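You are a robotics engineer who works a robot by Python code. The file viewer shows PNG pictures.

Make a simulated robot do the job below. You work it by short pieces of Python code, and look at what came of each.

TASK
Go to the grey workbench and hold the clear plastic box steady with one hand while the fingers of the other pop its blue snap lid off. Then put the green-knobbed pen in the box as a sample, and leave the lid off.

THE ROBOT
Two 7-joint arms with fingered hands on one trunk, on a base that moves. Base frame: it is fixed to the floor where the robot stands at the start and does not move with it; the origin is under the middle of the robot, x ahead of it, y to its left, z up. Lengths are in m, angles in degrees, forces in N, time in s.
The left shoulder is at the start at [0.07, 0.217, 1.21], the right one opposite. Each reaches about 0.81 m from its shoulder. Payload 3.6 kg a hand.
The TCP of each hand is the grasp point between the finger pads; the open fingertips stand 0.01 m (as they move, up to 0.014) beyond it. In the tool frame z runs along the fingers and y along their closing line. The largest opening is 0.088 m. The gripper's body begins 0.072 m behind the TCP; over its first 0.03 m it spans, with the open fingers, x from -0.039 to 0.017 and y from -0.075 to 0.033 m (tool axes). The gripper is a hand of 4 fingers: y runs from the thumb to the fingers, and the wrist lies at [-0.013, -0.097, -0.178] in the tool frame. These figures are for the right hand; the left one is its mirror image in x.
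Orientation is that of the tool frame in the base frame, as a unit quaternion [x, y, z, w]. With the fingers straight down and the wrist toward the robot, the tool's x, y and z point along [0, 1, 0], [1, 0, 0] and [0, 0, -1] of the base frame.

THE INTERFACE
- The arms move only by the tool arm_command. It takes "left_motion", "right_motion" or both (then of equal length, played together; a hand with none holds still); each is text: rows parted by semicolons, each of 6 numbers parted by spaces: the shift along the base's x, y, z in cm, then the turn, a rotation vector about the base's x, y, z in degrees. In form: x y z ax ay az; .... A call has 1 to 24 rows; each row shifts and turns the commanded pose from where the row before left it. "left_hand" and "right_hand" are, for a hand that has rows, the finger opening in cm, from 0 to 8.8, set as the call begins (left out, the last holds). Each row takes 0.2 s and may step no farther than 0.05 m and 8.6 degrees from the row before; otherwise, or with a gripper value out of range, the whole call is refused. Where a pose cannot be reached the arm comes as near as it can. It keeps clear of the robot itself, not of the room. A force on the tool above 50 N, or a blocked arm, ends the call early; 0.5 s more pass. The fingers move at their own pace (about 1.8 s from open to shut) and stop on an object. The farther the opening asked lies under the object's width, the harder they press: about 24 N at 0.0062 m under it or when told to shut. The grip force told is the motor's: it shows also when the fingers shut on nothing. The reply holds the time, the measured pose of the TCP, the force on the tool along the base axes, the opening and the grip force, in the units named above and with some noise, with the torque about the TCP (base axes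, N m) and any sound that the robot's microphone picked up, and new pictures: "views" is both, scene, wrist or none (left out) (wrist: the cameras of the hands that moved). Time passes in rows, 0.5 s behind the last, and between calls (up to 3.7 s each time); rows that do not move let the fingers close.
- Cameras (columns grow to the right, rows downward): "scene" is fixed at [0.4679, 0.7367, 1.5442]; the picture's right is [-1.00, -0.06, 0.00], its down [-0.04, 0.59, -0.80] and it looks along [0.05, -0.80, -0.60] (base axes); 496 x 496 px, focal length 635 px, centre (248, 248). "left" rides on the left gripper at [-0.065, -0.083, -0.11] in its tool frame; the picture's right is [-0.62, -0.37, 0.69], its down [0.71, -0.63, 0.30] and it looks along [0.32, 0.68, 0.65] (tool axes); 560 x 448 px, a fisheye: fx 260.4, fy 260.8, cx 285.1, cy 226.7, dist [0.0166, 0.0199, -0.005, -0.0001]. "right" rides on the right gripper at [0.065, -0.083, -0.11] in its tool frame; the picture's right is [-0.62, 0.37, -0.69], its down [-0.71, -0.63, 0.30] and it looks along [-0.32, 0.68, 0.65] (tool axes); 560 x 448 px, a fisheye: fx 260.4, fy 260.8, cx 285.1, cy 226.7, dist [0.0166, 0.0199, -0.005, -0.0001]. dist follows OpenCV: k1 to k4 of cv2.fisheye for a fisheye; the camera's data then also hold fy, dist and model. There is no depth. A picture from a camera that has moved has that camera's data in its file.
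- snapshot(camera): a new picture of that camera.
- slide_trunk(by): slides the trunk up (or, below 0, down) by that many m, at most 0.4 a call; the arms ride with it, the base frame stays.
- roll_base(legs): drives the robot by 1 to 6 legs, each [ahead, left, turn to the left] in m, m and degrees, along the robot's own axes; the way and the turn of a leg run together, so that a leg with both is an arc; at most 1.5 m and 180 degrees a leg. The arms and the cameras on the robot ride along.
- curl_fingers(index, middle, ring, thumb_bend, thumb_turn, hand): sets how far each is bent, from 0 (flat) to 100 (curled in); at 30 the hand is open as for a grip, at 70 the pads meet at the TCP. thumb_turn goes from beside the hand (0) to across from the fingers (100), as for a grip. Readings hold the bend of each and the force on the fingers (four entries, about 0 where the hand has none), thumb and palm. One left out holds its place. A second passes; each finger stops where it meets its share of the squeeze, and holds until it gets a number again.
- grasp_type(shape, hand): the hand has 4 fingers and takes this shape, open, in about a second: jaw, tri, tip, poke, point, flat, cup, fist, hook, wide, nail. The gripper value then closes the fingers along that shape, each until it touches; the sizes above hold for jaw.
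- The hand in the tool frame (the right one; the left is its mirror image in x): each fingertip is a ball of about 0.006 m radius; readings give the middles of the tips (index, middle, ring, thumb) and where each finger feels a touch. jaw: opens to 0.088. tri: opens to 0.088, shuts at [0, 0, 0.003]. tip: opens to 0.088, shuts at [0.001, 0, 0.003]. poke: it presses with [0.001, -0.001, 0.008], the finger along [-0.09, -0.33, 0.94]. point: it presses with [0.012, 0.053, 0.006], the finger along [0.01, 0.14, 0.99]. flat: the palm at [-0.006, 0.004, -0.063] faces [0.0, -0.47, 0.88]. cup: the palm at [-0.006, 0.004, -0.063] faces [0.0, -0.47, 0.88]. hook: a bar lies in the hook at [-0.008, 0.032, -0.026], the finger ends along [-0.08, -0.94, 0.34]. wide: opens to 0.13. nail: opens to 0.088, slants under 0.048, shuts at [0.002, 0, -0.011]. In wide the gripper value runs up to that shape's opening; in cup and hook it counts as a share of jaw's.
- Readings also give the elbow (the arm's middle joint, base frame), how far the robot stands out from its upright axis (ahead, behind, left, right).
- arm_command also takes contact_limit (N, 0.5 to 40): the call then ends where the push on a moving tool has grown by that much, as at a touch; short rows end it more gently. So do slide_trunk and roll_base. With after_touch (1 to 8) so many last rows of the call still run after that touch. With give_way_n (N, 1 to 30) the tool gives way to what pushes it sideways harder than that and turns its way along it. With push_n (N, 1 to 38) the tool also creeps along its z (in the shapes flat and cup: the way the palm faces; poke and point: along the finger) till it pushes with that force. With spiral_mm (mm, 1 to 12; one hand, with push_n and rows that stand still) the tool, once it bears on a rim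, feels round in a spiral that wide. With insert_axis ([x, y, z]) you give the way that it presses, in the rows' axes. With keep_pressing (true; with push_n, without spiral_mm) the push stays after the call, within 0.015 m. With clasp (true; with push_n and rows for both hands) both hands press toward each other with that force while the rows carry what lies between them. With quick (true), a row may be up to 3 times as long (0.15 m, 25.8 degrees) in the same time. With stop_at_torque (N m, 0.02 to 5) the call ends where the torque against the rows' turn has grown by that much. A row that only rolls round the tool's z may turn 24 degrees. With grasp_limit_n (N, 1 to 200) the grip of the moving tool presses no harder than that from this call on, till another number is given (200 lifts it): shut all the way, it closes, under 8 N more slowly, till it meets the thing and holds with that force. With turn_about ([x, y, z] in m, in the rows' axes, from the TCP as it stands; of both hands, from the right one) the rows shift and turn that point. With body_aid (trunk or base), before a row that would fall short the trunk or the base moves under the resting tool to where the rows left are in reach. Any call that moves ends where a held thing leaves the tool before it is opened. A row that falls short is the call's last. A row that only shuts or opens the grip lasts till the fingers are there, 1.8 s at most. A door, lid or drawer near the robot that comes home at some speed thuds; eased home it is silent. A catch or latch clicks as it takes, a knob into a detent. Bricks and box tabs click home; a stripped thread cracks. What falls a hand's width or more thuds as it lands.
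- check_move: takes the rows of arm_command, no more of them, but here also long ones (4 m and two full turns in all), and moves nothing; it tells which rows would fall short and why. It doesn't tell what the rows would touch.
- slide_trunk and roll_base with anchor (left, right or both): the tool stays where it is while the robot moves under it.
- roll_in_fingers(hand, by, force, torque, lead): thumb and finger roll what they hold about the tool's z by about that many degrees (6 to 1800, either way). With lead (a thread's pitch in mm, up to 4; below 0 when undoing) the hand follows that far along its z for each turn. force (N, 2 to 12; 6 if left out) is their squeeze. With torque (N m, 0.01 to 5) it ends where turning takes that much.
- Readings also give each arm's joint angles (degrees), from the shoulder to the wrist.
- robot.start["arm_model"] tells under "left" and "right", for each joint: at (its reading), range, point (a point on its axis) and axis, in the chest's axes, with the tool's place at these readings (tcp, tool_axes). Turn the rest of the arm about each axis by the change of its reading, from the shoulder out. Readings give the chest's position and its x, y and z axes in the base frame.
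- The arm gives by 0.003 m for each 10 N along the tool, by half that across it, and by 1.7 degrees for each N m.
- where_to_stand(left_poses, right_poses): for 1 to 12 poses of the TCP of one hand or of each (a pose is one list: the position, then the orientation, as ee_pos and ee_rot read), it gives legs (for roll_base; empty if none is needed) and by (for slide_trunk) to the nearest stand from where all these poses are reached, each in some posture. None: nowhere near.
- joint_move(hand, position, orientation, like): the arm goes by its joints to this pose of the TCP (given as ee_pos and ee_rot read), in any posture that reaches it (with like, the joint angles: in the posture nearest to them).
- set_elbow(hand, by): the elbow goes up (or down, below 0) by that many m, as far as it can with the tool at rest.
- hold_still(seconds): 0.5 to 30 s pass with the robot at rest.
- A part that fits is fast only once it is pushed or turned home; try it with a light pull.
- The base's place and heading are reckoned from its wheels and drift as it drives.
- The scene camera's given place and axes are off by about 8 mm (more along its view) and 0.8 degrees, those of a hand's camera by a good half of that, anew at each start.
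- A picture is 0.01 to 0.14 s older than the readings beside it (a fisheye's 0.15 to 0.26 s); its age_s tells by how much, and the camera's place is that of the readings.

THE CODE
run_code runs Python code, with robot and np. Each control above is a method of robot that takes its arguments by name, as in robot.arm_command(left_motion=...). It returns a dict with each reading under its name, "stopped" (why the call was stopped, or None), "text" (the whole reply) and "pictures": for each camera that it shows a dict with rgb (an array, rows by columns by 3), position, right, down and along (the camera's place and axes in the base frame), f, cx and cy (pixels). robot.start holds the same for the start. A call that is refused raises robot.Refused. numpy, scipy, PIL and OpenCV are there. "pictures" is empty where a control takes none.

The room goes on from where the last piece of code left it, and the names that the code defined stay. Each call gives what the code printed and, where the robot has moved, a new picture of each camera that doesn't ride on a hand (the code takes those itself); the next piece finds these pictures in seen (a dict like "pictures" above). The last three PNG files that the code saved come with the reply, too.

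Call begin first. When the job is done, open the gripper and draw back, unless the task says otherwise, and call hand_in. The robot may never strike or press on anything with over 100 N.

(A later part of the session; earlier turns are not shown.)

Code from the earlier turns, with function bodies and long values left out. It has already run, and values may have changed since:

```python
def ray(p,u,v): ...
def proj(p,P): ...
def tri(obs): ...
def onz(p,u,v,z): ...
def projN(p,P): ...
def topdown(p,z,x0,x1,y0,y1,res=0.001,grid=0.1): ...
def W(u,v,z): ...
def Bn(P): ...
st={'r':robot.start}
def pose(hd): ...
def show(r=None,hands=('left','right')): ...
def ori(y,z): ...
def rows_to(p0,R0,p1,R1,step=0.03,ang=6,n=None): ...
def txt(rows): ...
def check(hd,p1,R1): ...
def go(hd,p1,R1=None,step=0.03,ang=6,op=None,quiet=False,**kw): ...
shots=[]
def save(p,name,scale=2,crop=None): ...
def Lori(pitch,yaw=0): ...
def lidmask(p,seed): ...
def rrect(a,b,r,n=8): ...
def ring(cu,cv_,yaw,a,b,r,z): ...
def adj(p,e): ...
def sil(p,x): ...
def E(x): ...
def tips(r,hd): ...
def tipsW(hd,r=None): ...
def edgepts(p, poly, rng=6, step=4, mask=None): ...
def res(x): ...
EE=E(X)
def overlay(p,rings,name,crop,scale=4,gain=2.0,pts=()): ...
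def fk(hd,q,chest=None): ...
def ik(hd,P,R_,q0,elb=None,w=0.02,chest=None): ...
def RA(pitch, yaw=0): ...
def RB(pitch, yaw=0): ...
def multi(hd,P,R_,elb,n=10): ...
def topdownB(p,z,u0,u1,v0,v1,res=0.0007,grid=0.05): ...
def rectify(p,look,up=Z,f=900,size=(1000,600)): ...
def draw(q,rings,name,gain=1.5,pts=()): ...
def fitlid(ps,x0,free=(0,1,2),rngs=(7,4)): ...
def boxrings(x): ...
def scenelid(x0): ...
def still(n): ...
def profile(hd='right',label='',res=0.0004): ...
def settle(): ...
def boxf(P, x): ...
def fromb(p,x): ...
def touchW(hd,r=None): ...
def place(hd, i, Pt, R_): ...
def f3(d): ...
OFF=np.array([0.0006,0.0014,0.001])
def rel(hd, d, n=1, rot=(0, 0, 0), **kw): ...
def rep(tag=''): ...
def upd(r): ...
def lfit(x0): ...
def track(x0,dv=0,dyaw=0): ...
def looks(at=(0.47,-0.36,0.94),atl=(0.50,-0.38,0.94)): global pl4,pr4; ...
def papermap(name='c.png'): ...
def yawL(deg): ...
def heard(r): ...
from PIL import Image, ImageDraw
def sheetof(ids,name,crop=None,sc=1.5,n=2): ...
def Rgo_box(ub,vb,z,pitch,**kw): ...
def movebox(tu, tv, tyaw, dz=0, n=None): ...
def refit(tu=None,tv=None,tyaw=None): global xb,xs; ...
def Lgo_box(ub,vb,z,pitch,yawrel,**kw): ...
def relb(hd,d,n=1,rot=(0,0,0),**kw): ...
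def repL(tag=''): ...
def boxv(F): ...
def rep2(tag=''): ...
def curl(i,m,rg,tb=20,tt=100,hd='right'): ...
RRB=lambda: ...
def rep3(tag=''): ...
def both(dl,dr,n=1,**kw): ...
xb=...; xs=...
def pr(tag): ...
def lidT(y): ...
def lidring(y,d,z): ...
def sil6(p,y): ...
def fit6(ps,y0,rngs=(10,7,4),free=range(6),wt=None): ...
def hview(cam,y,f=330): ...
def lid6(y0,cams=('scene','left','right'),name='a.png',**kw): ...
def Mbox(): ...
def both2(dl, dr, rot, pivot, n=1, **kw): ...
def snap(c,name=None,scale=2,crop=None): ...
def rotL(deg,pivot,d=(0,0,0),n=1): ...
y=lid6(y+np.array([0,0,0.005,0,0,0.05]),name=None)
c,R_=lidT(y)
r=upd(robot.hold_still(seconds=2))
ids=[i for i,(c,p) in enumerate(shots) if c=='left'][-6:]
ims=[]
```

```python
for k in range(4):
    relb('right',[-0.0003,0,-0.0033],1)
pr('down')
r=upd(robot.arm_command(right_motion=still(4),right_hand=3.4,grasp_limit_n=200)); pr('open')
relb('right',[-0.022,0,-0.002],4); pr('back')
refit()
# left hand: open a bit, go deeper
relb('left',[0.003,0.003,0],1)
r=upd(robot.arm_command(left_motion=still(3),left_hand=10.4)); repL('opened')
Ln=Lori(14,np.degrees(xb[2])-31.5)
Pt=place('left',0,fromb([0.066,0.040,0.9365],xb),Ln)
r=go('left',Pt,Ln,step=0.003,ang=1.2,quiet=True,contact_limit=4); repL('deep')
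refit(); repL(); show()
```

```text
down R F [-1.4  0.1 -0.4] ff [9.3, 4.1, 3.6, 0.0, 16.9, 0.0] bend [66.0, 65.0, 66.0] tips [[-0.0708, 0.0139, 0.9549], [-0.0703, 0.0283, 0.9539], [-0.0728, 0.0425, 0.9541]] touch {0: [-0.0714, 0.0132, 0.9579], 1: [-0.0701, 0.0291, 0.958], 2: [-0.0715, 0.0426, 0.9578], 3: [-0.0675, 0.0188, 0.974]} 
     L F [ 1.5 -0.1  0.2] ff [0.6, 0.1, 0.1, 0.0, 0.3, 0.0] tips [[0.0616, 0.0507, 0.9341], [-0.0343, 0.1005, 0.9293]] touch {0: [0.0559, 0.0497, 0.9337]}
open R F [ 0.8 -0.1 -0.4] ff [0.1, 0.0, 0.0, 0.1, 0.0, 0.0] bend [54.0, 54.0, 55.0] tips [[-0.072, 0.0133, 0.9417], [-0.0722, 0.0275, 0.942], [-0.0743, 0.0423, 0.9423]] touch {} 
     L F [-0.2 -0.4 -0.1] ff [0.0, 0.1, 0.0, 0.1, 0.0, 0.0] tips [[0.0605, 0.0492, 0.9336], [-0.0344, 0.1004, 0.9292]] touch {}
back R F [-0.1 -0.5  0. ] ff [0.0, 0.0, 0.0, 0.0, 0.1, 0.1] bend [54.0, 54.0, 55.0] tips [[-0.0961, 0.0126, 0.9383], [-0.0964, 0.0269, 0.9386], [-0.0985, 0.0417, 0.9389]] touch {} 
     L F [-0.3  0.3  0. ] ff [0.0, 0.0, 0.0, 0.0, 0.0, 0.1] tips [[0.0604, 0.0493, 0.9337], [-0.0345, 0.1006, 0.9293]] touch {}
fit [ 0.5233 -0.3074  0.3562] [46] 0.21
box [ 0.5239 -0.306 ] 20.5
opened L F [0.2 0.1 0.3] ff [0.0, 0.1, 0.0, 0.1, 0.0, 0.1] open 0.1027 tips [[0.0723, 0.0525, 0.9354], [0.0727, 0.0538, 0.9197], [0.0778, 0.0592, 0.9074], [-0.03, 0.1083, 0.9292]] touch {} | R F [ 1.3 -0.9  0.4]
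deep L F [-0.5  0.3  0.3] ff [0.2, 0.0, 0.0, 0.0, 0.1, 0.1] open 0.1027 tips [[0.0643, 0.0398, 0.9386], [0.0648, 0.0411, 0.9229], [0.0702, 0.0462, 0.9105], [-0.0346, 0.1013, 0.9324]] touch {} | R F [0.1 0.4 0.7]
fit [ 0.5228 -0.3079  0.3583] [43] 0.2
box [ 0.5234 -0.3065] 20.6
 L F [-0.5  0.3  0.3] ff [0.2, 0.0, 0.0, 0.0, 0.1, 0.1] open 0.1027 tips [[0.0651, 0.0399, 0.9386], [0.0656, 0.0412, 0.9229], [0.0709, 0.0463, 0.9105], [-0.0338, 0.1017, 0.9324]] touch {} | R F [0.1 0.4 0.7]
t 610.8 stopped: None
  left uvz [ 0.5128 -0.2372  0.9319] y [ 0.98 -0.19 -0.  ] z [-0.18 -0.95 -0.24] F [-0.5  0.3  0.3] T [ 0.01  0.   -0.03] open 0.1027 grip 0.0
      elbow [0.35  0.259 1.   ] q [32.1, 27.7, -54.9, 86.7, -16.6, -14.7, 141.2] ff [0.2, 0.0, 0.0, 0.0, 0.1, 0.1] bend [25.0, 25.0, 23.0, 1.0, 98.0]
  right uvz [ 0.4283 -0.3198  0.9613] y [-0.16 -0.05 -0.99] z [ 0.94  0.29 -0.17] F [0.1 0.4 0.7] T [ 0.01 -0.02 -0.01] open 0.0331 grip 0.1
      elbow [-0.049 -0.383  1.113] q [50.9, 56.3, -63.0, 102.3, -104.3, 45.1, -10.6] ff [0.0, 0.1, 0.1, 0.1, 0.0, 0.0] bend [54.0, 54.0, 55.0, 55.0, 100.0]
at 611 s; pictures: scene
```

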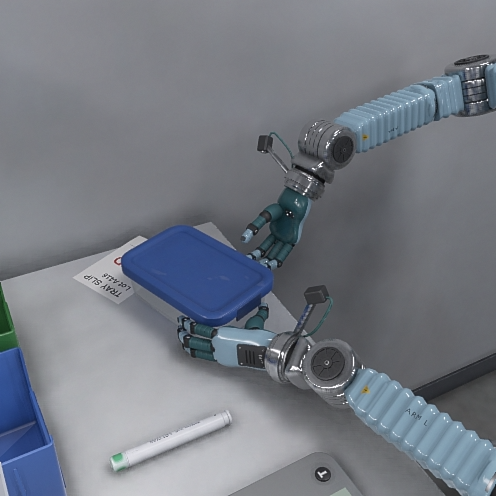

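```python
relb('left',[-0.002,-0.0012,-0.0028],2); repL('L')
relb('right',[0,0,0.014],2)
r=curl(26,24,42,10); r=curl(26,24,42,10); r=settle(); print(r['right_bend'],r['right_fingertips'])
Rn=RB(-2,np.degrees(xb[2])+9)
Pt=place('right',1,fromb([-0.088,0.051,0.920],xb),Rn)
r=go('right',Pt,Rn,step=0.005,ang=2,quiet=True,contact_limit=5); pr('set')
Pt=place('right',1,fromb([-0.072,0.051,0.9155],xb),Rn)
r=go('right',Pt,Rn,step=0.004,ang=2,quiet=True,contact_limit=4); pr('set2')
for k in range(7):
    relb('right',[0.0013,0.0002,0],1); pr(k)
    if sum(st['r']['right_finger forces'][:3])>1.5: break
refit(); pr('fit'); show(hands=('right',))
```

```text
L L F [ 0.2  0.8 -0.4] ff [0.0, 0.0, 0.1, 0.1, 0.1, 0.0] open 0.1027 tips [[0.0636, 0.0397, 0.9328], [0.0642, 0.0402, 0.9189], [0.0695, 0.0453, 0.9065], [-0.0352, 0.1007, 0.9284]] touch {} | R F [-0.4 -0.2  0.2]
[26.0, 24.0, 42.0, 4.0, 96.0] [[0.0059, 0.0532, 0.0004], [-0.0099, 0.0589, 0.0029], [-0.0228, 0.037, 0.0], [0.0015, -0.0628, -0.0035]]
set R F [-0.8  0.2 -0.6] ff [0.0, 0.0, 0.0, 0.0, 0.0, 0.0] bend [26.0, 24.0, 42.0] tips [[-0.0906, 0.0344, 0.9261], [-0.0904, 0.0505, 0.9206], [-0.0961, 0.0626, 0.9423]] touch {} 
     L F [-0.6  0.7 -0.4] ff [0.1, 0.0, 0.1, 0.0, 0.2, 0.1] tips [[0.0636, 0.0398, 0.9326], [-0.0354, 0.1009, 0.9285]] touch {}
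set2 R F [-0.6 -0.5 -0.5] ff [0.0, 0.1, 0.0, 0.1, 0.1, 0.0] bend [26.0, 24.0, 42.0] tips [[-0.0706, 0.0351, 0.921], [-0.0704, 0.0511, 0.9153], [-0.076, 0.0634, 0.9371]] touch {} 
     L F [ 0.2 -0.1  0.2] ff [0.0, 0.1, 0.1, 0.0, 0.0, 0.0] tips [[0.0634, 0.0399, 0.9327], [-0.0356, 0.101, 0.9286]] touch {}
0 R F [-0.4 -0.5  0.7] ff [0.0, 0.0, 0.0, 0.0, 0.0, 0.0] bend [26.0, 24.0, 42.0] tips [[-0.0694, 0.0359, 0.9215], [-0.0693, 0.0519, 0.9158], [-0.0749, 0.0641, 0.9376]] touch {} 
     L F [ 0.3 -0.3  0. ] ff [0.1, 0.0, 0.0, 0.0, 0.0, 0.0] tips [[0.0636, 0.0399, 0.9327], [-0.0355, 0.101, 0.9286]] touch {}
1 R F [-0.3 -0.4  0.1] ff [0.0, 0.0, 0.0, 0.1, 0.0, 0.1] bend [26.0, 24.0, 42.0] tips [[-0.0685, 0.0357, 0.9207], [-0.0684, 0.0517, 0.915], [-0.074, 0.0639, 0.9368]] touch {} 
     L F [-0.2 -0.2  0. ] ff [0.0, 0.1, 0.0, 0.0, 0.1, 0.0] tips [[0.0636, 0.0398, 0.9327], [-0.0354, 0.1009, 0.9286]] touch {}
2 R F [-1.2 -0.4  0.1] ff [0.5, 0.0, 0.0, 0.0, 0.0, 0.0] bend [27.0, 24.0, 42.0] tips [[-0.0659, 0.0376, 0.9199], [-0.0667, 0.0525, 0.9139], [-0.0722, 0.0647, 0.9357]] touch {0: [-0.061, 0.0371, 0.9199]} 
     L F [0.2 0.8 0.8] ff [0.1, 0.0, 0.0, 0.0, 0.1, 0.0] tips [[0.0635, 0.0397, 0.9326], [-0.0355, 0.1009, 0.9285]] touch {}
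3 R F [ 0.3 -0.3  0. ] ff [0.3, 0.0, 0.1, 0.0, 0.0, 0.0] bend [25.0, 24.0, 42.0] tips [[-0.0665, 0.0366, 0.9176], [-0.0661, 0.0524, 0.9151], [-0.0717, 0.0646, 0.9369]] touch {} 
     L F [-0.7  0.1 -0.4] ff [0.1, 0.0, 0.0, 0.0, 0.0, 0.0] tips [[0.0636, 0.0398, 0.9327], [-0.0354, 0.1009, 0.9286]] touch {}
4 R F [-1.1 -0.9 -0.5] ff [1.0, 0.0, 0.0, 0.0, 0.0, 0.0] bend [28.0, 24.0, 42.0] tips [[-0.067, 0.038, 0.9208], [-0.066, 0.0533, 0.9146], [-0.0715, 0.0655, 0.9364]] touch {0: [-0.0616, 0.0374, 0.9204]} 
     L F [-0.4 -0.1 -0.3] ff [0.3, 0.0, 0.0, 0.0, 0.3, 0.0] tips [[0.0636, 0.0397, 0.9326], [-0.0354, 0.1008, 0.9285]] touch {}
5 R F [-0.9  1.   0.6] ff [1.5, 0.0, 0.0, 0.0, 0.0, 0.1] bend [28.0, 24.0, 42.0] tips [[-0.062, 0.0361, 0.9232], [-0.0634, 0.0517, 0.915], [-0.0689, 0.064, 0.9367]] touch {0: [-0.0578, 0.0355, 0.9235]} 
     L F [ 2.1 -0.   0. ] ff [1.4, 0.2, 0.0, 0.0, 0.0, 0.1] tips [[0.0648, 0.037, 0.9354], [-0.0344, 0.0994, 0.9303]] touch {0: [0.0613, 0.0378, 0.9358]}
6 R F [-3.5 -0.2  1.2] ff [0.0, 3.2, 0.0, 0.0, 0.1, 0.0] bend [23.0, 23.0, 42.0] tips [[-0.0642, 0.0376, 0.9152], [-0.0641, 0.0528, 0.9147], [-0.0686, 0.065, 0.9366]] touch {1: [-0.0586, 0.0502, 0.9104]} 
     L F [ 3.5 -1.1  0.1] ff [2.5, 0.0, 0.0, 0.0, 0.0, 0.1] tips [[0.065, 0.0379, 0.9349], [-0.0345, 0.0992, 0.9301]] touch {0: [0.0603, 0.0383, 0.936]}
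fit [ 0.5259 -0.3064  0.364 ] [44] 0.22
box [ 0.5265 -0.305 ] 20.9
fit R F [-3.5 -0.2  1.2] ff [0.0, 3.2, 0.0, 0.0, 0.1, 0.0] bend [23.0, 23.0, 42.0] tips [[-0.0674, 0.0377, 0.9152], [-0.0673, 0.0529, 0.9147], [-0.0717, 0.0651, 0.9366]] touch {1: [-0.0618, 0.0502, 0.9104]} 
     L F [ 3.5 -1.1  0.1] ff [2.5, 0.0, 0.0, 0.0, 0.0, 0.1] tips [[0.0618, 0.0373, 0.9349], [-0.0373, 0.0991, 0.9301]] touch {0: [0.0571, 0.0377, 0.936]}
t 623.7 stopped: None
  right uvz [ 0.4468 -0.29    0.9736] y [ 0.02  0.01 -1.  ] z [0.87 0.5  0.02] F [-3.2 -1.4  1.2] T [-0.02  0.22  0.01] open 0.1055 grip 1.7
      elbow [-0.038 -0.378  1.091] q [46.6, 52.2, -58.7, 96.2, -84.5, 39.8, -39.1] ff [0.0, 3.2, 0.0, 0.0, 0.1, 0.0] bend [23.0, 23.0, 42.0, 3.0, 96.0]
   left_touch [[-0.0064, 0.0539, -0.0016], None, None, None]
   right_touch [None, [-0.0066, 0.0634, 0.0069], None, None]
at 624 s; pictures: scene
```

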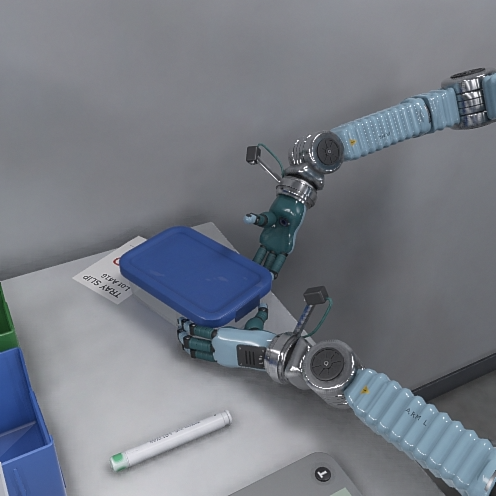

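```python
both2([-0.0015,-0.0005,0],[0.001,0.0002,0.0004],[0,-1.0,0],tipsW('right')[1],1); pr('cl')
for k in range(4):
    both([-0.002,-0.0005,0],[0.0012,0.0002,0.0003]); pr('cl%d'%k)
    if abs(boxv(st['r']['left_wrist_force'])[0])>10: break
upd(robot.curl_fingers(ring=70,thumb_turn=100,hand='right')); popped=pr('ring70')
pl5=snap('left')
if popped and st['r']['right_finger forces'][2]<1.5:
    both2([0.005,0,0],[0,0,0],[0,1.5,0],tipsW('right')[1],3); pr('eased')
print(popped)
y=lid6([xb[0],xb[1],0.956,xb[2],0,0.09],name=None); c,R_=lidT(y); print('tips in lid frame',R_.inv().apply(tipsW('right')-c).round(4))
looks(at=(0.46,-0.29,0.94),atl=(0.48,-0.27,0.94))
p=snap('scene','c.png',4,(100,190,350,390))
```

```text
cl R F [-3.3  0.7 -0.3] ff [0.9, 2.2, 0.0, 0.0, 0.0, 0.0] bend [25.0, 24.0, 42.0] tips [[-0.0679, 0.0366, 0.9186], [-0.0685, 0.0516, 0.9148], [-0.0724, 0.0652, 0.9359]] touch {0: [-0.0625, 0.0371, 0.9183], 1: [-0.0625, 0.049, 0.9113]} 
     L F [ 3.7 -0.1 -0.1] ff [3.2, 0.2, 0.0, 0.0, 0.1, 0.0] tips [[0.0599, 0.0379, 0.934], [-0.0396, 0.0993, 0.9287]] touch {0: [0.0563, 0.0371, 0.9342]}
cl0 R F [-6.4  1.1 -0.3] ff [2.0, 4.3, 0.1, 0.0, 0.0, 0.0] bend [28.0, 24.0, 42.0] tips [[-0.066, 0.036, 0.9221], [-0.0672, 0.0527, 0.9146], [-0.073, 0.065, 0.9354]] touch {0: [-0.0621, 0.0365, 0.9217], 1: [-0.061, 0.0498, 0.9109]} 
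     L F [ 6.2 -0.2  0.4] ff [5.3, 0.5, 0.0, 0.0, 0.4, 0.1] tips [[0.0596, 0.0377, 0.9341], [-0.0401, 0.0994, 0.929]] touch {0: [0.0562, 0.0371, 0.9346], 1: [0.0554, 0.0389, 0.9203], 3: [-0.0394, 0.0928, 0.9299]}
cl1 R F [-5.  -0.1  2.5] ff [0.3, 5.7, 0.0, 0.0, 0.0, 0.0] bend [22.0, 22.0, 42.0] tips [[-0.0671, 0.0373, 0.9139], [-0.0674, 0.0521, 0.9121], [-0.0703, 0.0648, 0.9358]] touch {1: [-0.0613, 0.0491, 0.908]} 
     L F [6.2 1.9 0.9] ff [4.0, 1.4, 0.0, 0.0, 1.4, 0.0] tips [[0.0597, 0.0371, 0.9334], [-0.0417, 0.0983, 0.9286]] touch {0: [0.0562, 0.0372, 0.933], 1: [0.0554, 0.0395, 0.9189], 3: [-0.0409, 0.0922, 0.9284]}
cl2 R F [-8.5 -2.2 -2.3] ff [0.1, 8.5, 0.0, 0.0, 0.0, 0.0] bend [25.0, 24.0, 42.0] tips [[-0.0677, 0.0387, 0.9164], [-0.0657, 0.0528, 0.9129], [-0.0716, 0.0656, 0.9345]] touch {1: [-0.0608, 0.0503, 0.9091]} 
     L F [8.3 1.6 0.8] ff [4.3, 2.5, 1.3, 0.0, 2.7, 0.0] tips [[0.061, 0.0369, 0.9333], [-0.0399, 0.0966, 0.9272]] touch {0: [0.0566, 0.0362, 0.9338], 1: [0.0559, 0.0387, 0.919], 2: [0.0546, 0.0447, 0.9063], 3: [-0.0408, 0.0918, 0.9285]}
cl3 R F [-9.2 -1.8 -1.2] ff [1.1, 8.4, 0.0, 0.0, 0.1, 0.0] bend [25.0, 23.0, 42.0] tips [[-0.0674, 0.0358, 0.9151], [-0.0677, 0.0507, 0.9107], [-0.0714, 0.0646, 0.9345]] touch {0: [-0.0624, 0.0359, 0.9159], 1: [-0.0621, 0.0491, 0.9078]} 
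     L F [9.9 1.2 0.9] ff [4.7, 2.7, 1.4, 0.0, 2.1, 0.1] tips [[0.0601, 0.0369, 0.933], [-0.0419, 0.0974, 0.9275]] touch {0: [0.0563, 0.0363, 0.9329], 1: [0.055, 0.0381, 0.9185], 2: [0.0539, 0.0448, 0.9051], 3: [-0.041, 0.0918, 0.9274]}
ring70 R F [-10.7   1.4  -0.8] ff [0.3, 7.4, 5.0, 0.0, 0.0, 0.1] bend [24.0, 25.0, 66.0] tips [[-0.0661, 0.0355, 0.9162], [-0.0662, 0.0508, 0.9143], [-0.0701, 0.0669, 0.962]] touch {1: [-0.0616, 0.0479, 0.9109], 2: [-0.0666, 0.0679, 0.9628]} 
     L F [10.1 -1.1  0.5] ff [7.0, 3.5, 0.6, 0.1, 1.3, 0.0] tips [[0.061, 0.0357, 0.9332], [-0.0417, 0.0959, 0.9299]] touch {0: [0.0578, 0.0352, 0.9345], 1: [0.056, 0.0372, 0.9195], 2: [0.0551, 0.0422, 0.9062], 3: [-0.0385, 0.0916, 0.9296]}
False
lid [ 0.5283 -0.3095  0.953 ] [19.5  0.7  3.7] [54, 146, 153] 0.52
tips in lid frame [[-0.0646  0.0382 -0.0416]
 [-0.065   0.0535 -0.0437]
 [-0.0723  0.07    0.0034]
 [-0.0813  0.045   0.0754]]
at 628 s; pictures: scene, b.png, a.png, c.png
```

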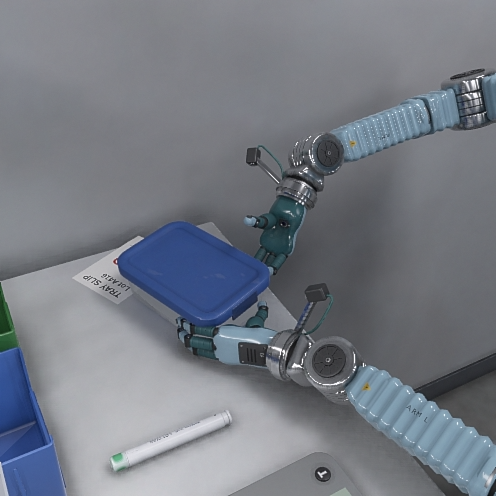

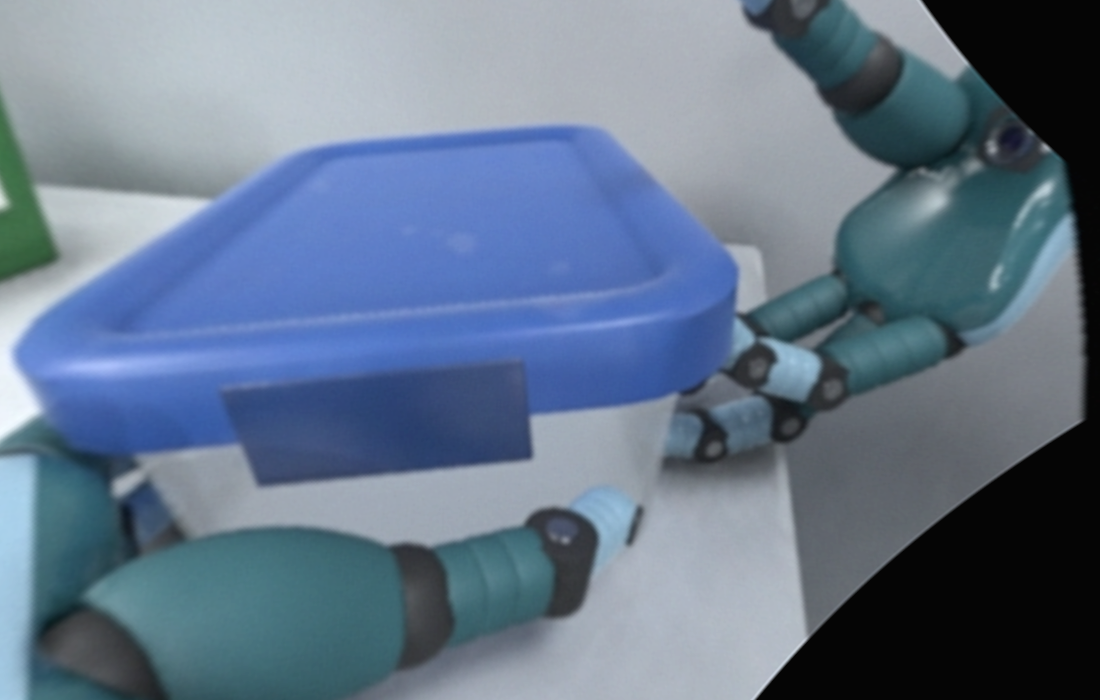

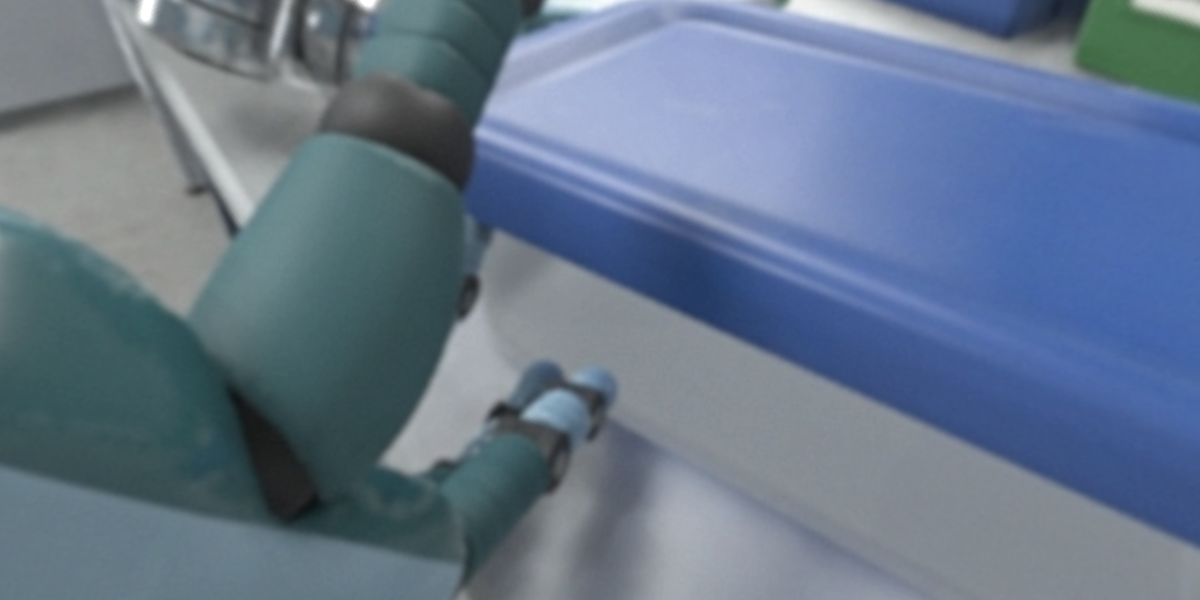

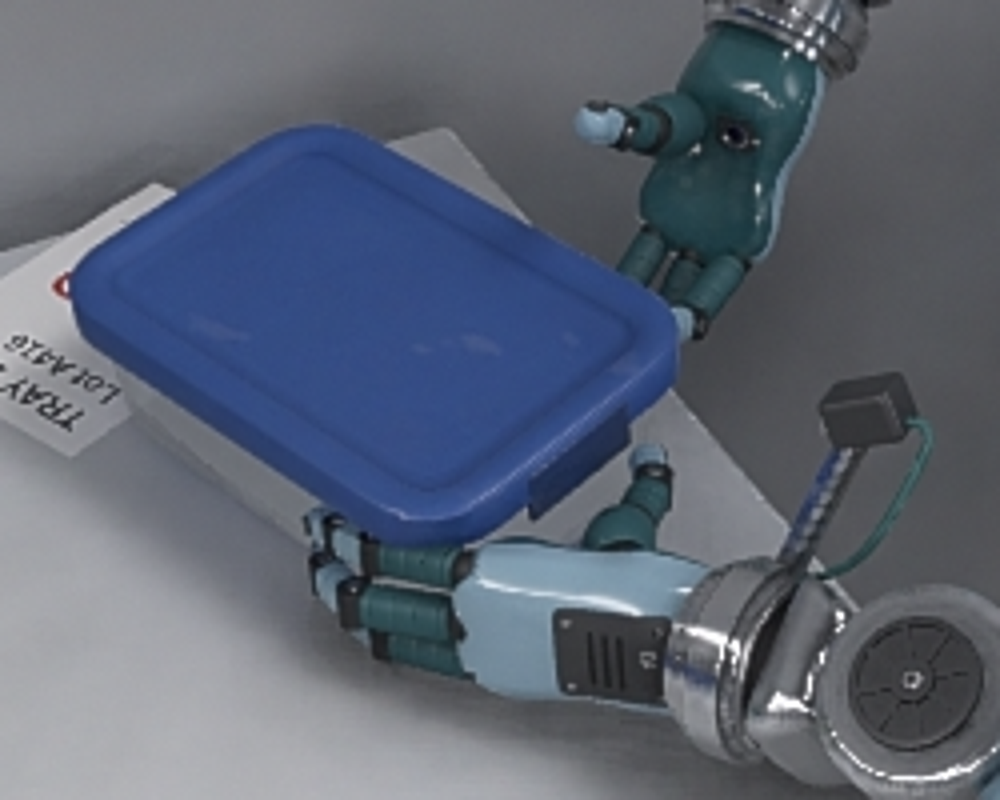

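```python
upd(robot.curl_fingers(ring=44,thumb_turn=100,hand='right')); pr('ring44')
both([0.006,0.001,0.001],[-0.006,0,0.001],3); pr('un')
both([0.001,0,0.001],[-0.004,0,0.001],2); pr('un2')
r=curl(25,25,44,10); r=settle(); print(r['right_fingertips'])
refit(0.525,-0.305,20)
Rn=RB(-6,np.degrees(xb[2])+9)
Pt=place('right',1,fromb([-0.071,0.052,0.918],xb),Rn)
r=go('right',Pt,Rn,step=0.003,ang=1.5,quiet=True,contact_limit=4); pr('set')
```

```text
ring44 R F [-9.3  1.1  2.3] ff [3.9, 5.3, 0.1, 0.0, 0.0, 0.0] bend [25.0, 23.0, 37.0] tips [[-0.0648, 0.039, 0.9167], [-0.0667, 0.054, 0.9128], [-0.0695, 0.0741, 0.9318]] touch {0: [-0.0624, 0.0392, 0.918], 1: [-0.0611, 0.0512, 0.9097]} 
     L F [10.3 -0.6  0.7] ff [6.7, 3.4, 0.4, 0.1, 1.8, 0.0] tips [[0.0618, 0.0365, 0.9336], [-0.0418, 0.0975, 0.9269]] touch {0: [0.0573, 0.0366, 0.9345], 1: [0.0568, 0.0374, 0.9192], 2: [0.0554, 0.0439, 0.9071], 3: [-0.0381, 0.0936, 0.9278]}
un R F [-2.6 -0.  -0.4] ff [0.1, 0.1, 2.9, 0.0, 0.0, 0.0] bend [24.0, 24.0, 44.0] tips [[-0.0696, 0.0397, 0.9178], [-0.0685, 0.0528, 0.9155], [-0.0707, 0.0662, 0.9404]] touch {2: [-0.0647, 0.0641, 0.9392]} 
     L F [2.6 0.5 0.3] ff [3.2, 0.6, 0.0, 0.0, 1.3, 0.0] tips [[0.0592, 0.0374, 0.9351], [-0.0384, 0.0978, 0.9305]] touch {0: [0.0552, 0.0357, 0.9356], 1: [0.0546, 0.0385, 0.9215], 3: [-0.0389, 0.0913, 0.9297]}
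STOP: stopped in row 2 (left hand): the held thing left the tool; the commanded pose is now the measured one
un2 R F [-0.1  0.3  0. ] ff [0.0, 0.0, 0.8, 0.1, 0.1, 0.0] bend [21.0, 24.0, 45.0] tips [[-0.0711, 0.0296, 0.9172], [-0.0712, 0.0534, 0.9174], [-0.074, 0.0679, 0.9441]] touch {2: [-0.0674, 0.0665, 0.9417]} 
     L F [ 1.5  0.  -1.3] ff [1.1, 0.0, 0.0, 0.0, 0.0, 0.1] tips [[0.0591, 0.037, 0.9352], [-0.0402, 0.0981, 0.9307]] touch {0: [0.0542, 0.0367, 0.9347]}
[[0.0059, 0.0559, -0.0002], [-0.0091, 0.0568, 0.0028], [-0.0246, 0.0326, 0.0022], [0.0012, -0.063, -0.0043]]
fit [ 0.5258 -0.3111  0.3777] [44] 0.23
box [ 0.5264 -0.3097] 21.7
set R F [-2.1  1.2  0.2] ff [0.0, 1.7, 0.1, 0.0, 0.1, 0.0] bend [24.0, 25.0, 45.0] tips [[-0.0702, 0.036, 0.9189], [-0.0707, 0.0503, 0.9185], [-0.0751, 0.0661, 0.9423]] touch {1: [-0.0629, 0.0469, 0.9157]} 
     L F [ 2.4 -0.3 -0.9] ff [1.6, 0.1, 0.0, 0.1, 0.0, 0.1] tips [[0.0612, 0.0398, 0.9347], [-0.0363, 0.1028, 0.9308]] touch {0: [0.0557, 0.04, 0.9354]}
at 636 s; pictures: scene
```

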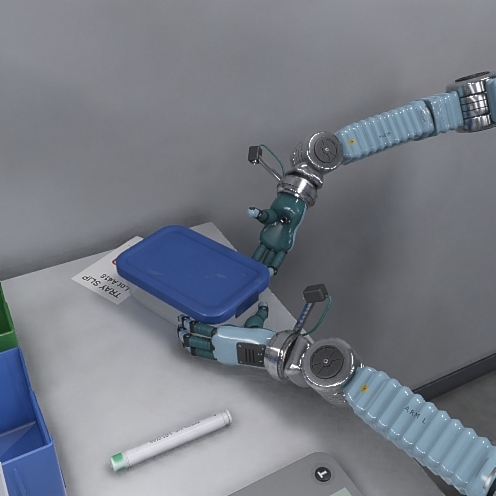

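```python
for b in (30,47):
    r=upd(robot.curl_fingers(ring=b,thumb_turn=100,hand='right')); print(r['right_fingertips']); pr(b)
y=lid6([xb[0],xb[1],0.9495,xb[2],0,0.0],name=None); c,R_=lidT(y); print('tips in lid frame',R_.inv().apply(tipsW('right')-c).round(4))
papermap()
looks(at=(0.46,-0.29,0.94),atl=(0.47,-0.27,0.93))
```

```text
[[0.0059, 0.0559, -0.0002], [-0.0035, 0.0599, -0.0007], [-0.0228, 0.0499, 0.0002], [0.0012, -0.063, -0.0043]]
30 R F [-0.6 -0.5 -1.2] ff [0.0, 0.0, 0.0, 0.0, 0.0, 0.0] bend [24.0, 23.0, 30.0] tips [[-0.0702, 0.0358, 0.9192], [-0.0717, 0.045, 0.9152], [-0.0748, 0.0641, 0.9251]] touch {} 
     L F [0.3 0.9 0. ] ff [0.7, 0.0, 0.0, 0.0, 0.1, 0.1] tips [[0.0598, 0.0394, 0.9358], [-0.0369, 0.103, 0.9309]] touch {0: [0.0555, 0.0393, 0.9359]}
[[0.0048, 0.0561, 0.0005], [-0.0051, 0.059, -0.0006], [-0.0232, 0.0321, 0.0002], [0.0009, -0.0633, -0.0045]]
47 R F [-0.4  1.   0.1] ff [0.7, 0.0, 0.0, 0.0, 0.0, 0.0] bend [25.0, 24.0, 47.0] tips [[-0.0696, 0.037, 0.919], [-0.0718, 0.0467, 0.916], [-0.0767, 0.0643, 0.9427]] touch {0: [-0.0652, 0.0376, 0.9194]} 
     L F [ 1.6 -0.5  0.4] ff [0.8, 0.0, 0.0, 0.0, 0.0, 0.0] tips [[0.0599, 0.0394, 0.9357], [-0.0368, 0.103, 0.9308]] touch {0: [0.0544, 0.0395, 0.9359]}
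lid [ 0.5298 -0.3149  0.9483] [23.5  0.   1. ] [57, 113, 140] 1.3
tips in lid frame [[-0.0689  0.0454 -0.0305]
 [-0.0708  0.0551 -0.0336]
 [-0.0756  0.0729 -0.0069]
 [-0.0893  0.0475  0.0873]]
at 638 s; pictures: scene, c.png, b.png, a.png
```

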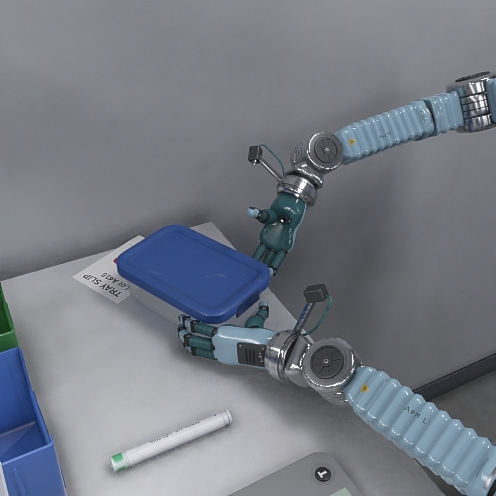

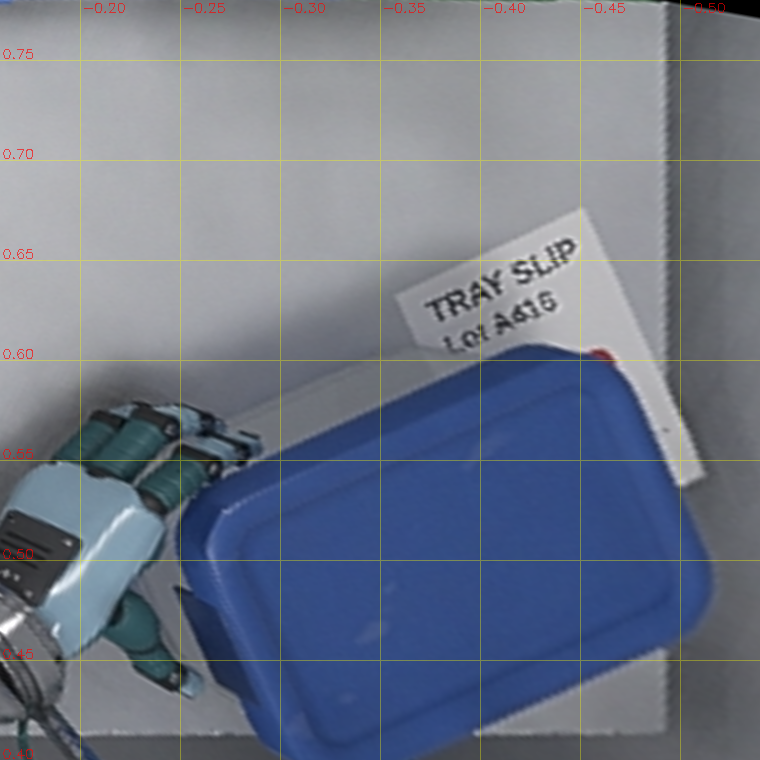

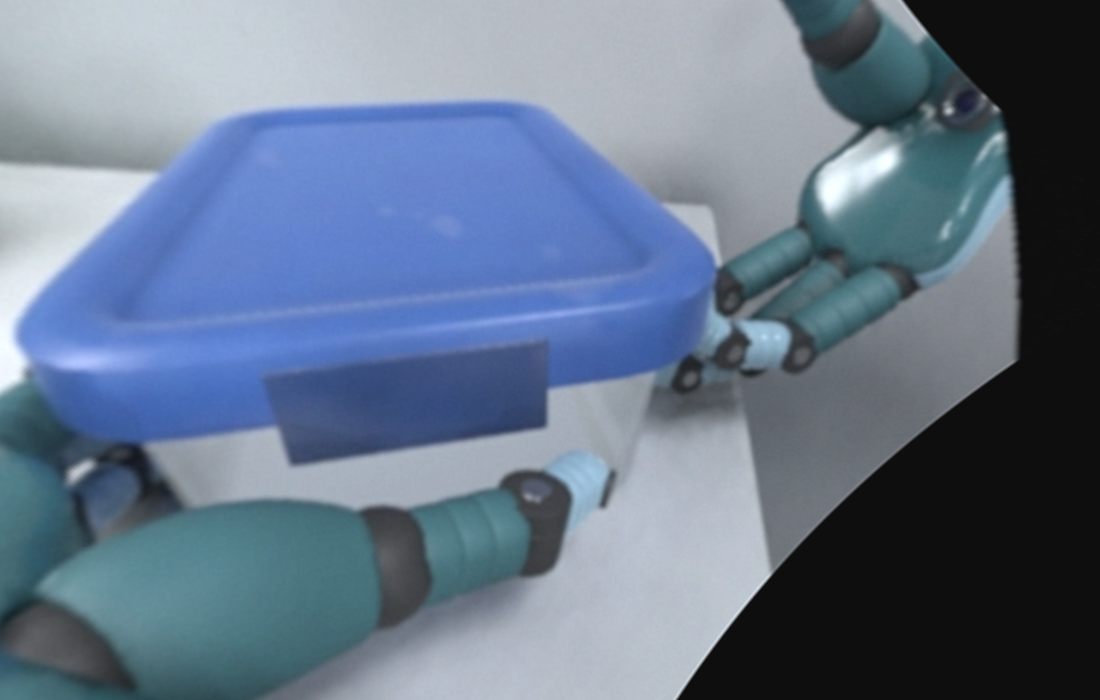

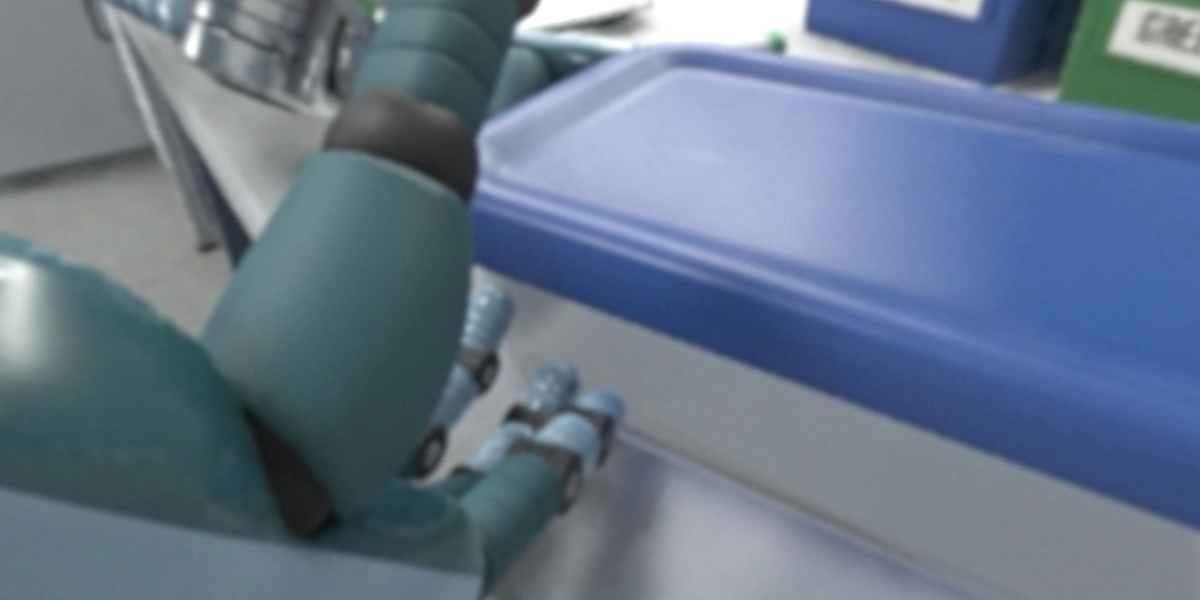

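```python
refit(0.529,-0.313,23.5)
r=curl(26,26,46,10)
for k in range(7):
    r=st['r']; f=r['right_finger forces'][0]+r['right_finger forces'][1]
    du=float(np.clip((2.8-f)*0.0007,-0.001,0.0012))
    relb('right',[du,0.003,0],2,rot=(0,0,-0.9))
    g=xs.copy(); g[2]-=np.radians(1.0); xs=track(g); xb=xs.copy(); xb[:3]+=OFF
    print('yaw',np.degrees(xb[2]).round(1),xb[:2].round(4)); pr(k)
    if st['r']['left_finger forces'][4]>0.6: break
show(hands=('right',))
```

```text
fit [ 0.5261 -0.3131  0.4209] [46] 0.22
box [ 0.5267 -0.3117] 24.2
fit [ 0.5247 -0.3109  0.3636] [46] 0.22
yaw 20.9 [ 0.5253 -0.3095]
0 R F [-2.5  0.2 -1. ] ff [0.1, 1.8, 0.0, 0.0, 0.1, 0.1] bend [25.0, 28.0, 46.0] tips [[-0.0701, 0.0381, 0.9179], [-0.0685, 0.0538, 0.9205], [-0.0761, 0.0661, 0.9406]] touch {1: [-0.061, 0.0518, 0.9187]} 
     L F [ 1.8  0.3 -0.2] ff [1.9, 0.0, 0.1, 0.0, 0.0, 0.1] tips [[0.0621, 0.0398, 0.9367], [-0.0365, 0.1011, 0.932]] touch {0: [0.0572, 0.0396, 0.9374]}
fit [ 0.5243 -0.3095  0.3552] [44] 0.43
yaw 20.4 [ 0.5249 -0.3081]
1 R F [-2.2 -0.2 -1.5] ff [0.1, 3.0, 0.1, 0.0, 0.1, 0.1] bend [26.0, 29.0, 46.0] tips [[-0.0679, 0.0391, 0.92], [-0.0676, 0.0558, 0.9238], [-0.0755, 0.0674, 0.9409]] touch {1: [-0.0609, 0.0533, 0.92]} 
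     L F [ 3.3 -0.   1.1] ff [2.6, 0.0, 0.1, 0.0, 0.4, 0.0] tips [[0.0613, 0.0383, 0.937], [-0.0372, 0.0995, 0.9319]] touch {0: [0.0576, 0.0385, 0.9377], 3: [-0.0371, 0.0939, 0.9319]}
fit [ 0.522  -0.3098  0.3427] [41] 0.21
yaw 19.7 [ 0.5226 -0.3084]
2 R F [-2.1  0.7 -0.3] ff [0.0, 1.6, 0.0, 0.0, 0.0, 0.0] bend [25.0, 24.0, 46.0] tips [[-0.0682, 0.0393, 0.9208], [-0.0686, 0.0541, 0.9166], [-0.0747, 0.0677, 0.9426]] touch {1: [-0.0615, 0.0508, 0.914]} 
     L F [ 2.   0.4 -0.7] ff [2.1, 0.0, 0.0, 0.0, 0.3, 0.1] tips [[0.0612, 0.0392, 0.9358], [-0.0369, 0.0987, 0.9318]] touch {0: [0.0569, 0.0385, 0.9368], 3: [-0.037, 0.093, 0.9308]}
fit [ 0.5236 -0.3091  0.3532] [44] 0.22
yaw 20.3 [ 0.5242 -0.3077]
3 R F [-1.7  0.6  1.1] ff [0.0, 1.9, 0.0, 0.0, 0.0, 0.0] bend [26.0, 27.0, 46.0] tips [[-0.068, 0.0444, 0.9212], [-0.0678, 0.0575, 0.9202], [-0.0743, 0.072, 0.9421]] touch {1: [-0.0608, 0.0547, 0.9181]} 
     L F [ 1.9 -0.  -1. ] ff [2.7, 0.0, 0.1, 0.0, 0.4, 0.0] tips [[0.0622, 0.0385, 0.9359], [-0.0376, 0.0995, 0.931]] touch {0: [0.0569, 0.0394, 0.9367], 3: [-0.0376, 0.0939, 0.9321]}
fit [ 0.5241 -0.3089  0.3384] [46] 0.87
yaw 19.4 [ 0.5247 -0.3075]
4 R F [-3.6 -0.9 -1.4] ff [0.0, 3.3, 0.0, 0.0, 0.0, 0.1] bend [26.0, 31.0, 46.0] tips [[-0.0705, 0.0446, 0.92], [-0.0685, 0.0613, 0.9255], [-0.076, 0.0734, 0.9415]] touch {1: [-0.0623, 0.0585, 0.9231]} 
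     L F [3.2 0.4 0.5] ff [3.3, 0.1, 0.1, 0.1, 0.6, 0.0] tips [[0.0621, 0.0383, 0.9368], [-0.039, 0.0989, 0.9317]] touch {0: [0.058, 0.0393, 0.9363], 3: [-0.04, 0.093, 0.9323]}
fit [ 0.5232 -0.3093  0.3307] [41] 0.19
yaw 19.0 [ 0.5238 -0.3079]
5 R F [-2.6 -0.1 -1.5] ff [1.3, 1.5, 0.0, 0.0, 0.0, 0.1] bend [27.0, 24.0, 46.0] tips [[-0.0697, 0.047, 0.9215], [-0.0706, 0.0622, 0.9138], [-0.0757, 0.0758, 0.9407]] touch {0: [-0.0642, 0.0467, 0.922], 1: [-0.0636, 0.0593, 0.9112]} 
     L F [2.2 1.  0.8] ff [2.3, 0.1, 0.1, 0.0, 0.8, 0.0] tips [[0.0599, 0.0396, 0.9365], [-0.0388, 0.099, 0.9315]] touch {0: [0.0551, 0.0395, 0.9372], 3: [-0.0392, 0.0935, 0.9325]}
t 645.7 stopped: None
  right uvz [ 0.4346 -0.2832  0.9733] y [ 0.09  0.04 -0.99] z [0.9  0.43 0.1 ] F [-2.5 -1.  -1.5] T [-0.07  0.15 -0.02] open 0.1002 grip 2.0
      elbow [-0.062 -0.375  1.089] q [42.4, 55.7, -58.8, 102.3, -88.2, 30.7, -33.3] ff [1.3, 1.5, 0.0, 0.0, 0.0, 0.1] bend [27.0, 24.0, 46.0, 3.0, 96.0]
   left_touch [[-0.0066, 0.0528, 0.0003], None, None, [-0.0022, -0.0559, 0.0013]]
   right_touch [[0.007, 0.0522, 0.006], [-0.0054, 0.0631, 0.0069], None, None]
at 646 s; pictures: scene
```

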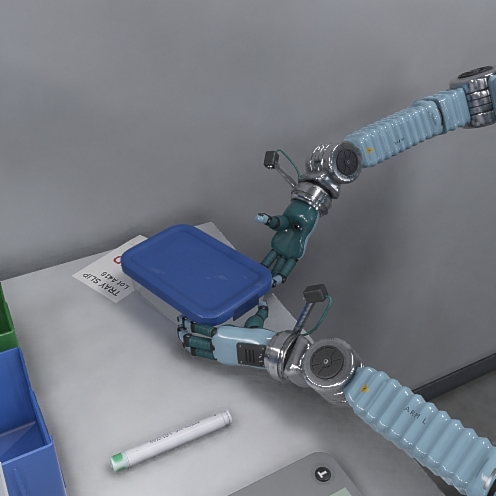

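```python
def lead():
    T=boxf(tipsW('right'),xb); f=np.array(st['r']['right_finger forces'][:2])+0.05
    return float((T[:2,0]@f)/f.sum()-T[2,0])
both([0,-0.0003,0],[0.0005,-0.003,0.0]); pr('shift')
for k in range(5):
    both([-0.0022,-0.0005,0],[0.0014,-0.0003,0.0004]); pr('cl%d'%k); print('   lead',round(lead(),4))
    if abs(boxv(st['r']['left_wrist_force'])[0])>12: break
upd(robot.curl_fingers(ring=49,thumb_turn=100,hand='right')); pr('ring49'); L0=lead(); print('   lead',round(L0,4))
dp=float(np.clip(np.degrees((L0-0.0055)/0.033),-3,3))
if abs(dp)>0.8:
    both2([0,0,0],[0,0,0],[0,dp,0],tipsW('right')[1],1); pr('pitch%.1f'%dp); print('   lead',round(lead(),4))
upd(robot.curl_fingers(ring=70,thumb_turn=100,hand='right')); popped=pr('ring70')
if popped and st['r']['right_finger forces'][2]<1.5:
    both2([0.006,0,0],[0,0,0],[0,2.0,0],tipsW('right')[1],3); pr('eased')
print(popped)
y=lid6([xb[0],xb[1],0.956,xb[2],0,0.09],name=None); c,R_=lidT(y); print('tips in lid frame',R_.inv().apply(tipsW('right')-c).round(4))
looks(at=(0.46,-0.29,0.94),atl=(0.48,-0.27,0.94))
p=snap('scene','c.png',4,(100,190,350,390))
```

```text
shift R F [-1.7  0.2  0.2] ff [1.8, 0.1, 0.0, 0.1, 0.1, 0.1] bend [26.0, 20.0, 46.0] tips [[-0.0688, 0.0473, 0.9192], [-0.0697, 0.0571, 0.9094], [-0.0745, 0.0747, 0.941]] touch {0: [-0.0652, 0.046, 0.9192]} 
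     L F [ 2.6 -0.2 -0.8] ff [2.2, 0.0, 0.0, 0.0, 0.0, 0.1] tips [[0.0602, 0.0397, 0.9365], [-0.0387, 0.0978, 0.9314]] touch {0: [0.0556, 0.04, 0.9371]}
cl0 R F [-4.3  0.2 -3. ] ff [0.0, 5.1, 0.1, 0.0, 0.0, 0.0] bend [27.0, 30.0, 46.0] tips [[-0.0671, 0.0449, 0.9213], [-0.0672, 0.0626, 0.9258], [-0.074, 0.0739, 0.941]] touch {1: [-0.0604, 0.0607, 0.9228]} 
     L F [ 5.2 -0.3  1. ] ff [4.6, 0.7, 0.0, 0.0, 0.1, 0.1] tips [[0.061, 0.0402, 0.9356], [-0.0424, 0.0993, 0.9306]] touch {0: [0.0574, 0.0406, 0.9353], 1: [0.0543, 0.0416, 0.9217]}
   lead 0.0068
cl1 R F [-5.7  0.8 -0.4] ff [2.5, 3.0, 0.0, 0.0, 0.0, 0.1] bend [25.0, 21.0, 46.0] tips [[-0.0668, 0.0445, 0.9201], [-0.0676, 0.0563, 0.9117], [-0.072, 0.0719, 0.9424]] touch {0: [-0.0628, 0.0434, 0.9208], 1: [-0.0613, 0.0541, 0.9076]} 
     L F [6.6 0.1 1. ] ff [5.3, 0.3, 0.0, 0.0, 0.0, 0.1] tips [[0.059, 0.041, 0.9356], [-0.0417, 0.0996, 0.931]] touch {0: [0.057, 0.0397, 0.9363], 1: [0.0545, 0.0422, 0.9224]}
   lead 0.0048
cl2 R F [-7.8  1.2 -0.5] ff [3.5, 4.3, 0.0, 0.1, 0.0, 0.0] bend [26.0, 22.0, 46.0] tips [[-0.0657, 0.0433, 0.9215], [-0.0664, 0.0579, 0.9135], [-0.0723, 0.0718, 0.9413]] touch {0: [-0.062, 0.0436, 0.9216], 1: [-0.0607, 0.0546, 0.9098]} 
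     L F [ 6.6 -0.6 -0.3] ff [6.5, 0.9, 0.0, 0.1, 0.5, 0.1] tips [[0.0597, 0.0384, 0.9362], [-0.0422, 0.0973, 0.9314]] touch {0: [0.0568, 0.0394, 0.9369], 1: [0.0548, 0.0407, 0.9235], 3: [-0.042, 0.0908, 0.9317]}
   lead 0.0062
cl3 R F [-9.5 -0.7 -0.2] ff [1.3, 8.2, 0.1, 0.0, 0.1, 0.1] bend [24.0, 22.0, 46.0] tips [[-0.0671, 0.0426, 0.9182], [-0.068, 0.0587, 0.913], [-0.0721, 0.0712, 0.9418]] touch {0: [-0.0624, 0.0425, 0.9186], 1: [-0.0617, 0.0554, 0.9089]} 
     L F [ 9.1  0.5 -0.1] ff [8.0, 0.9, 0.0, 0.0, 1.2, 0.1] tips [[0.0593, 0.0385, 0.9357], [-0.043, 0.0968, 0.9308]] touch {0: [0.0558, 0.0399, 0.938], 1: [0.055, 0.04, 0.9226], 3: [-0.0423, 0.0913, 0.9321]}
   lead 0.0042
cl4 R F [-12.1  -0.5  -0.6] ff [3.8, 8.3, 0.0, 0.0, 0.0, 0.1] bend [26.0, 23.0, 46.0] tips [[-0.0659, 0.0419, 0.9184], [-0.0661, 0.0589, 0.9116], [-0.0713, 0.0713, 0.9396]] touch {0: [-0.0617, 0.0434, 0.9185], 1: [-0.0609, 0.0552, 0.9075]} 
     L F [12.  -0.9  1.3] ff [10.0, 1.4, 0.0, 0.0, 0.9, 0.0] tips [[0.0592, 0.0383, 0.9358], [-0.0439, 0.0976, 0.9317]] touch {0: [0.0559, 0.0387, 0.9376], 1: [0.0548, 0.0416, 0.9224], 3: [-0.0413, 0.0926, 0.9322]}
   lead 0.0053
ring49 R F [-11.6  -0.4  -0.9] ff [3.0, 8.9, 0.0, 0.1, 0.1, 0.0] bend [25.0, 22.0, 43.0] tips [[-0.0662, 0.0433, 0.9174], [-0.0679, 0.0587, 0.9118], [-0.0695, 0.0698, 0.9366]] touch {0: [-0.0609, 0.043, 0.9175], 1: [-0.0607, 0.0561, 0.908]} 
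     L F [11.8 -0.3  1.5] ff [11.4, 1.9, 0.1, 0.1, 2.3, 0.0] tips [[0.0593, 0.0385, 0.936], [-0.0431, 0.0985, 0.9307]] touch {0: [0.0558, 0.039, 0.9378], 1: [0.0554, 0.0401, 0.9231], 3: [-0.0409, 0.0942, 0.9324]}
   lead 0.0021
pitch-3.0 R F [-12.9   1.5  -1. ] ff [2.9, 9.8, 0.0, 0.0, 0.1, 0.1] bend [27.0, 23.0, 49.0] tips [[-0.0659, 0.0427, 0.9196], [-0.0672, 0.0578, 0.9128], [-0.0737, 0.0707, 0.9428]] touch {0: [-0.0617, 0.0423, 0.92], 1: [-0.061, 0.0554, 0.9088]} 
     L F [11.9 -0.8 -0.2] ff [12.1, 2.0, 0.1, 0.0, 3.3, 0.1] tips [[0.0589, 0.0393, 0.9368], [-0.0425, 0.0974, 0.9326]] touch {0: [0.056, 0.04, 0.936], 1: [0.056, 0.0425, 0.9227], 3: [-0.0412, 0.0937, 0.9336]}
   lead 0.0069
ring70 R F [-14.4   0.6  -2.4] ff [2.9, 10.4, 3.8, 0.1, 0.0, 0.0] bend [29.0, 25.0, 62.0] tips [[-0.0675, 0.0412, 0.9234], [-0.0694, 0.057, 0.9145], [-0.0756, 0.0723, 0.9593]] touch {0: [-0.0624, 0.0404, 0.9225], 1: [-0.0626, 0.0542, 0.9128], 2: [-0.0696, 0.0722, 0.9598]} 
     L F [13.1  0.2  2.5] ff [13.1, 1.7, 0.0, 0.0, 3.2, 0.1] tips [[0.0594, 0.0391, 0.9364], [-0.0429, 0.0962, 0.934]] touch {0: [0.0553, 0.0393, 0.9363], 1: [0.0559, 0.0406, 0.9213], 3: [-0.0417, 0.0918, 0.9332]}
False
lid [ 0.5232 -0.3138  0.9538] [18.3  1.3  2.4] [55, 136, 146] 0.61
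tips in lid frame [[-0.0642  0.045  -0.0341]
 [-0.0659  0.0606 -0.0434]
 [-0.0743  0.0768  0.0007]
 [-0.0904  0.0509  0.0758]]
at 654 s; pictures: scene, b.png, a.png, c.png
```

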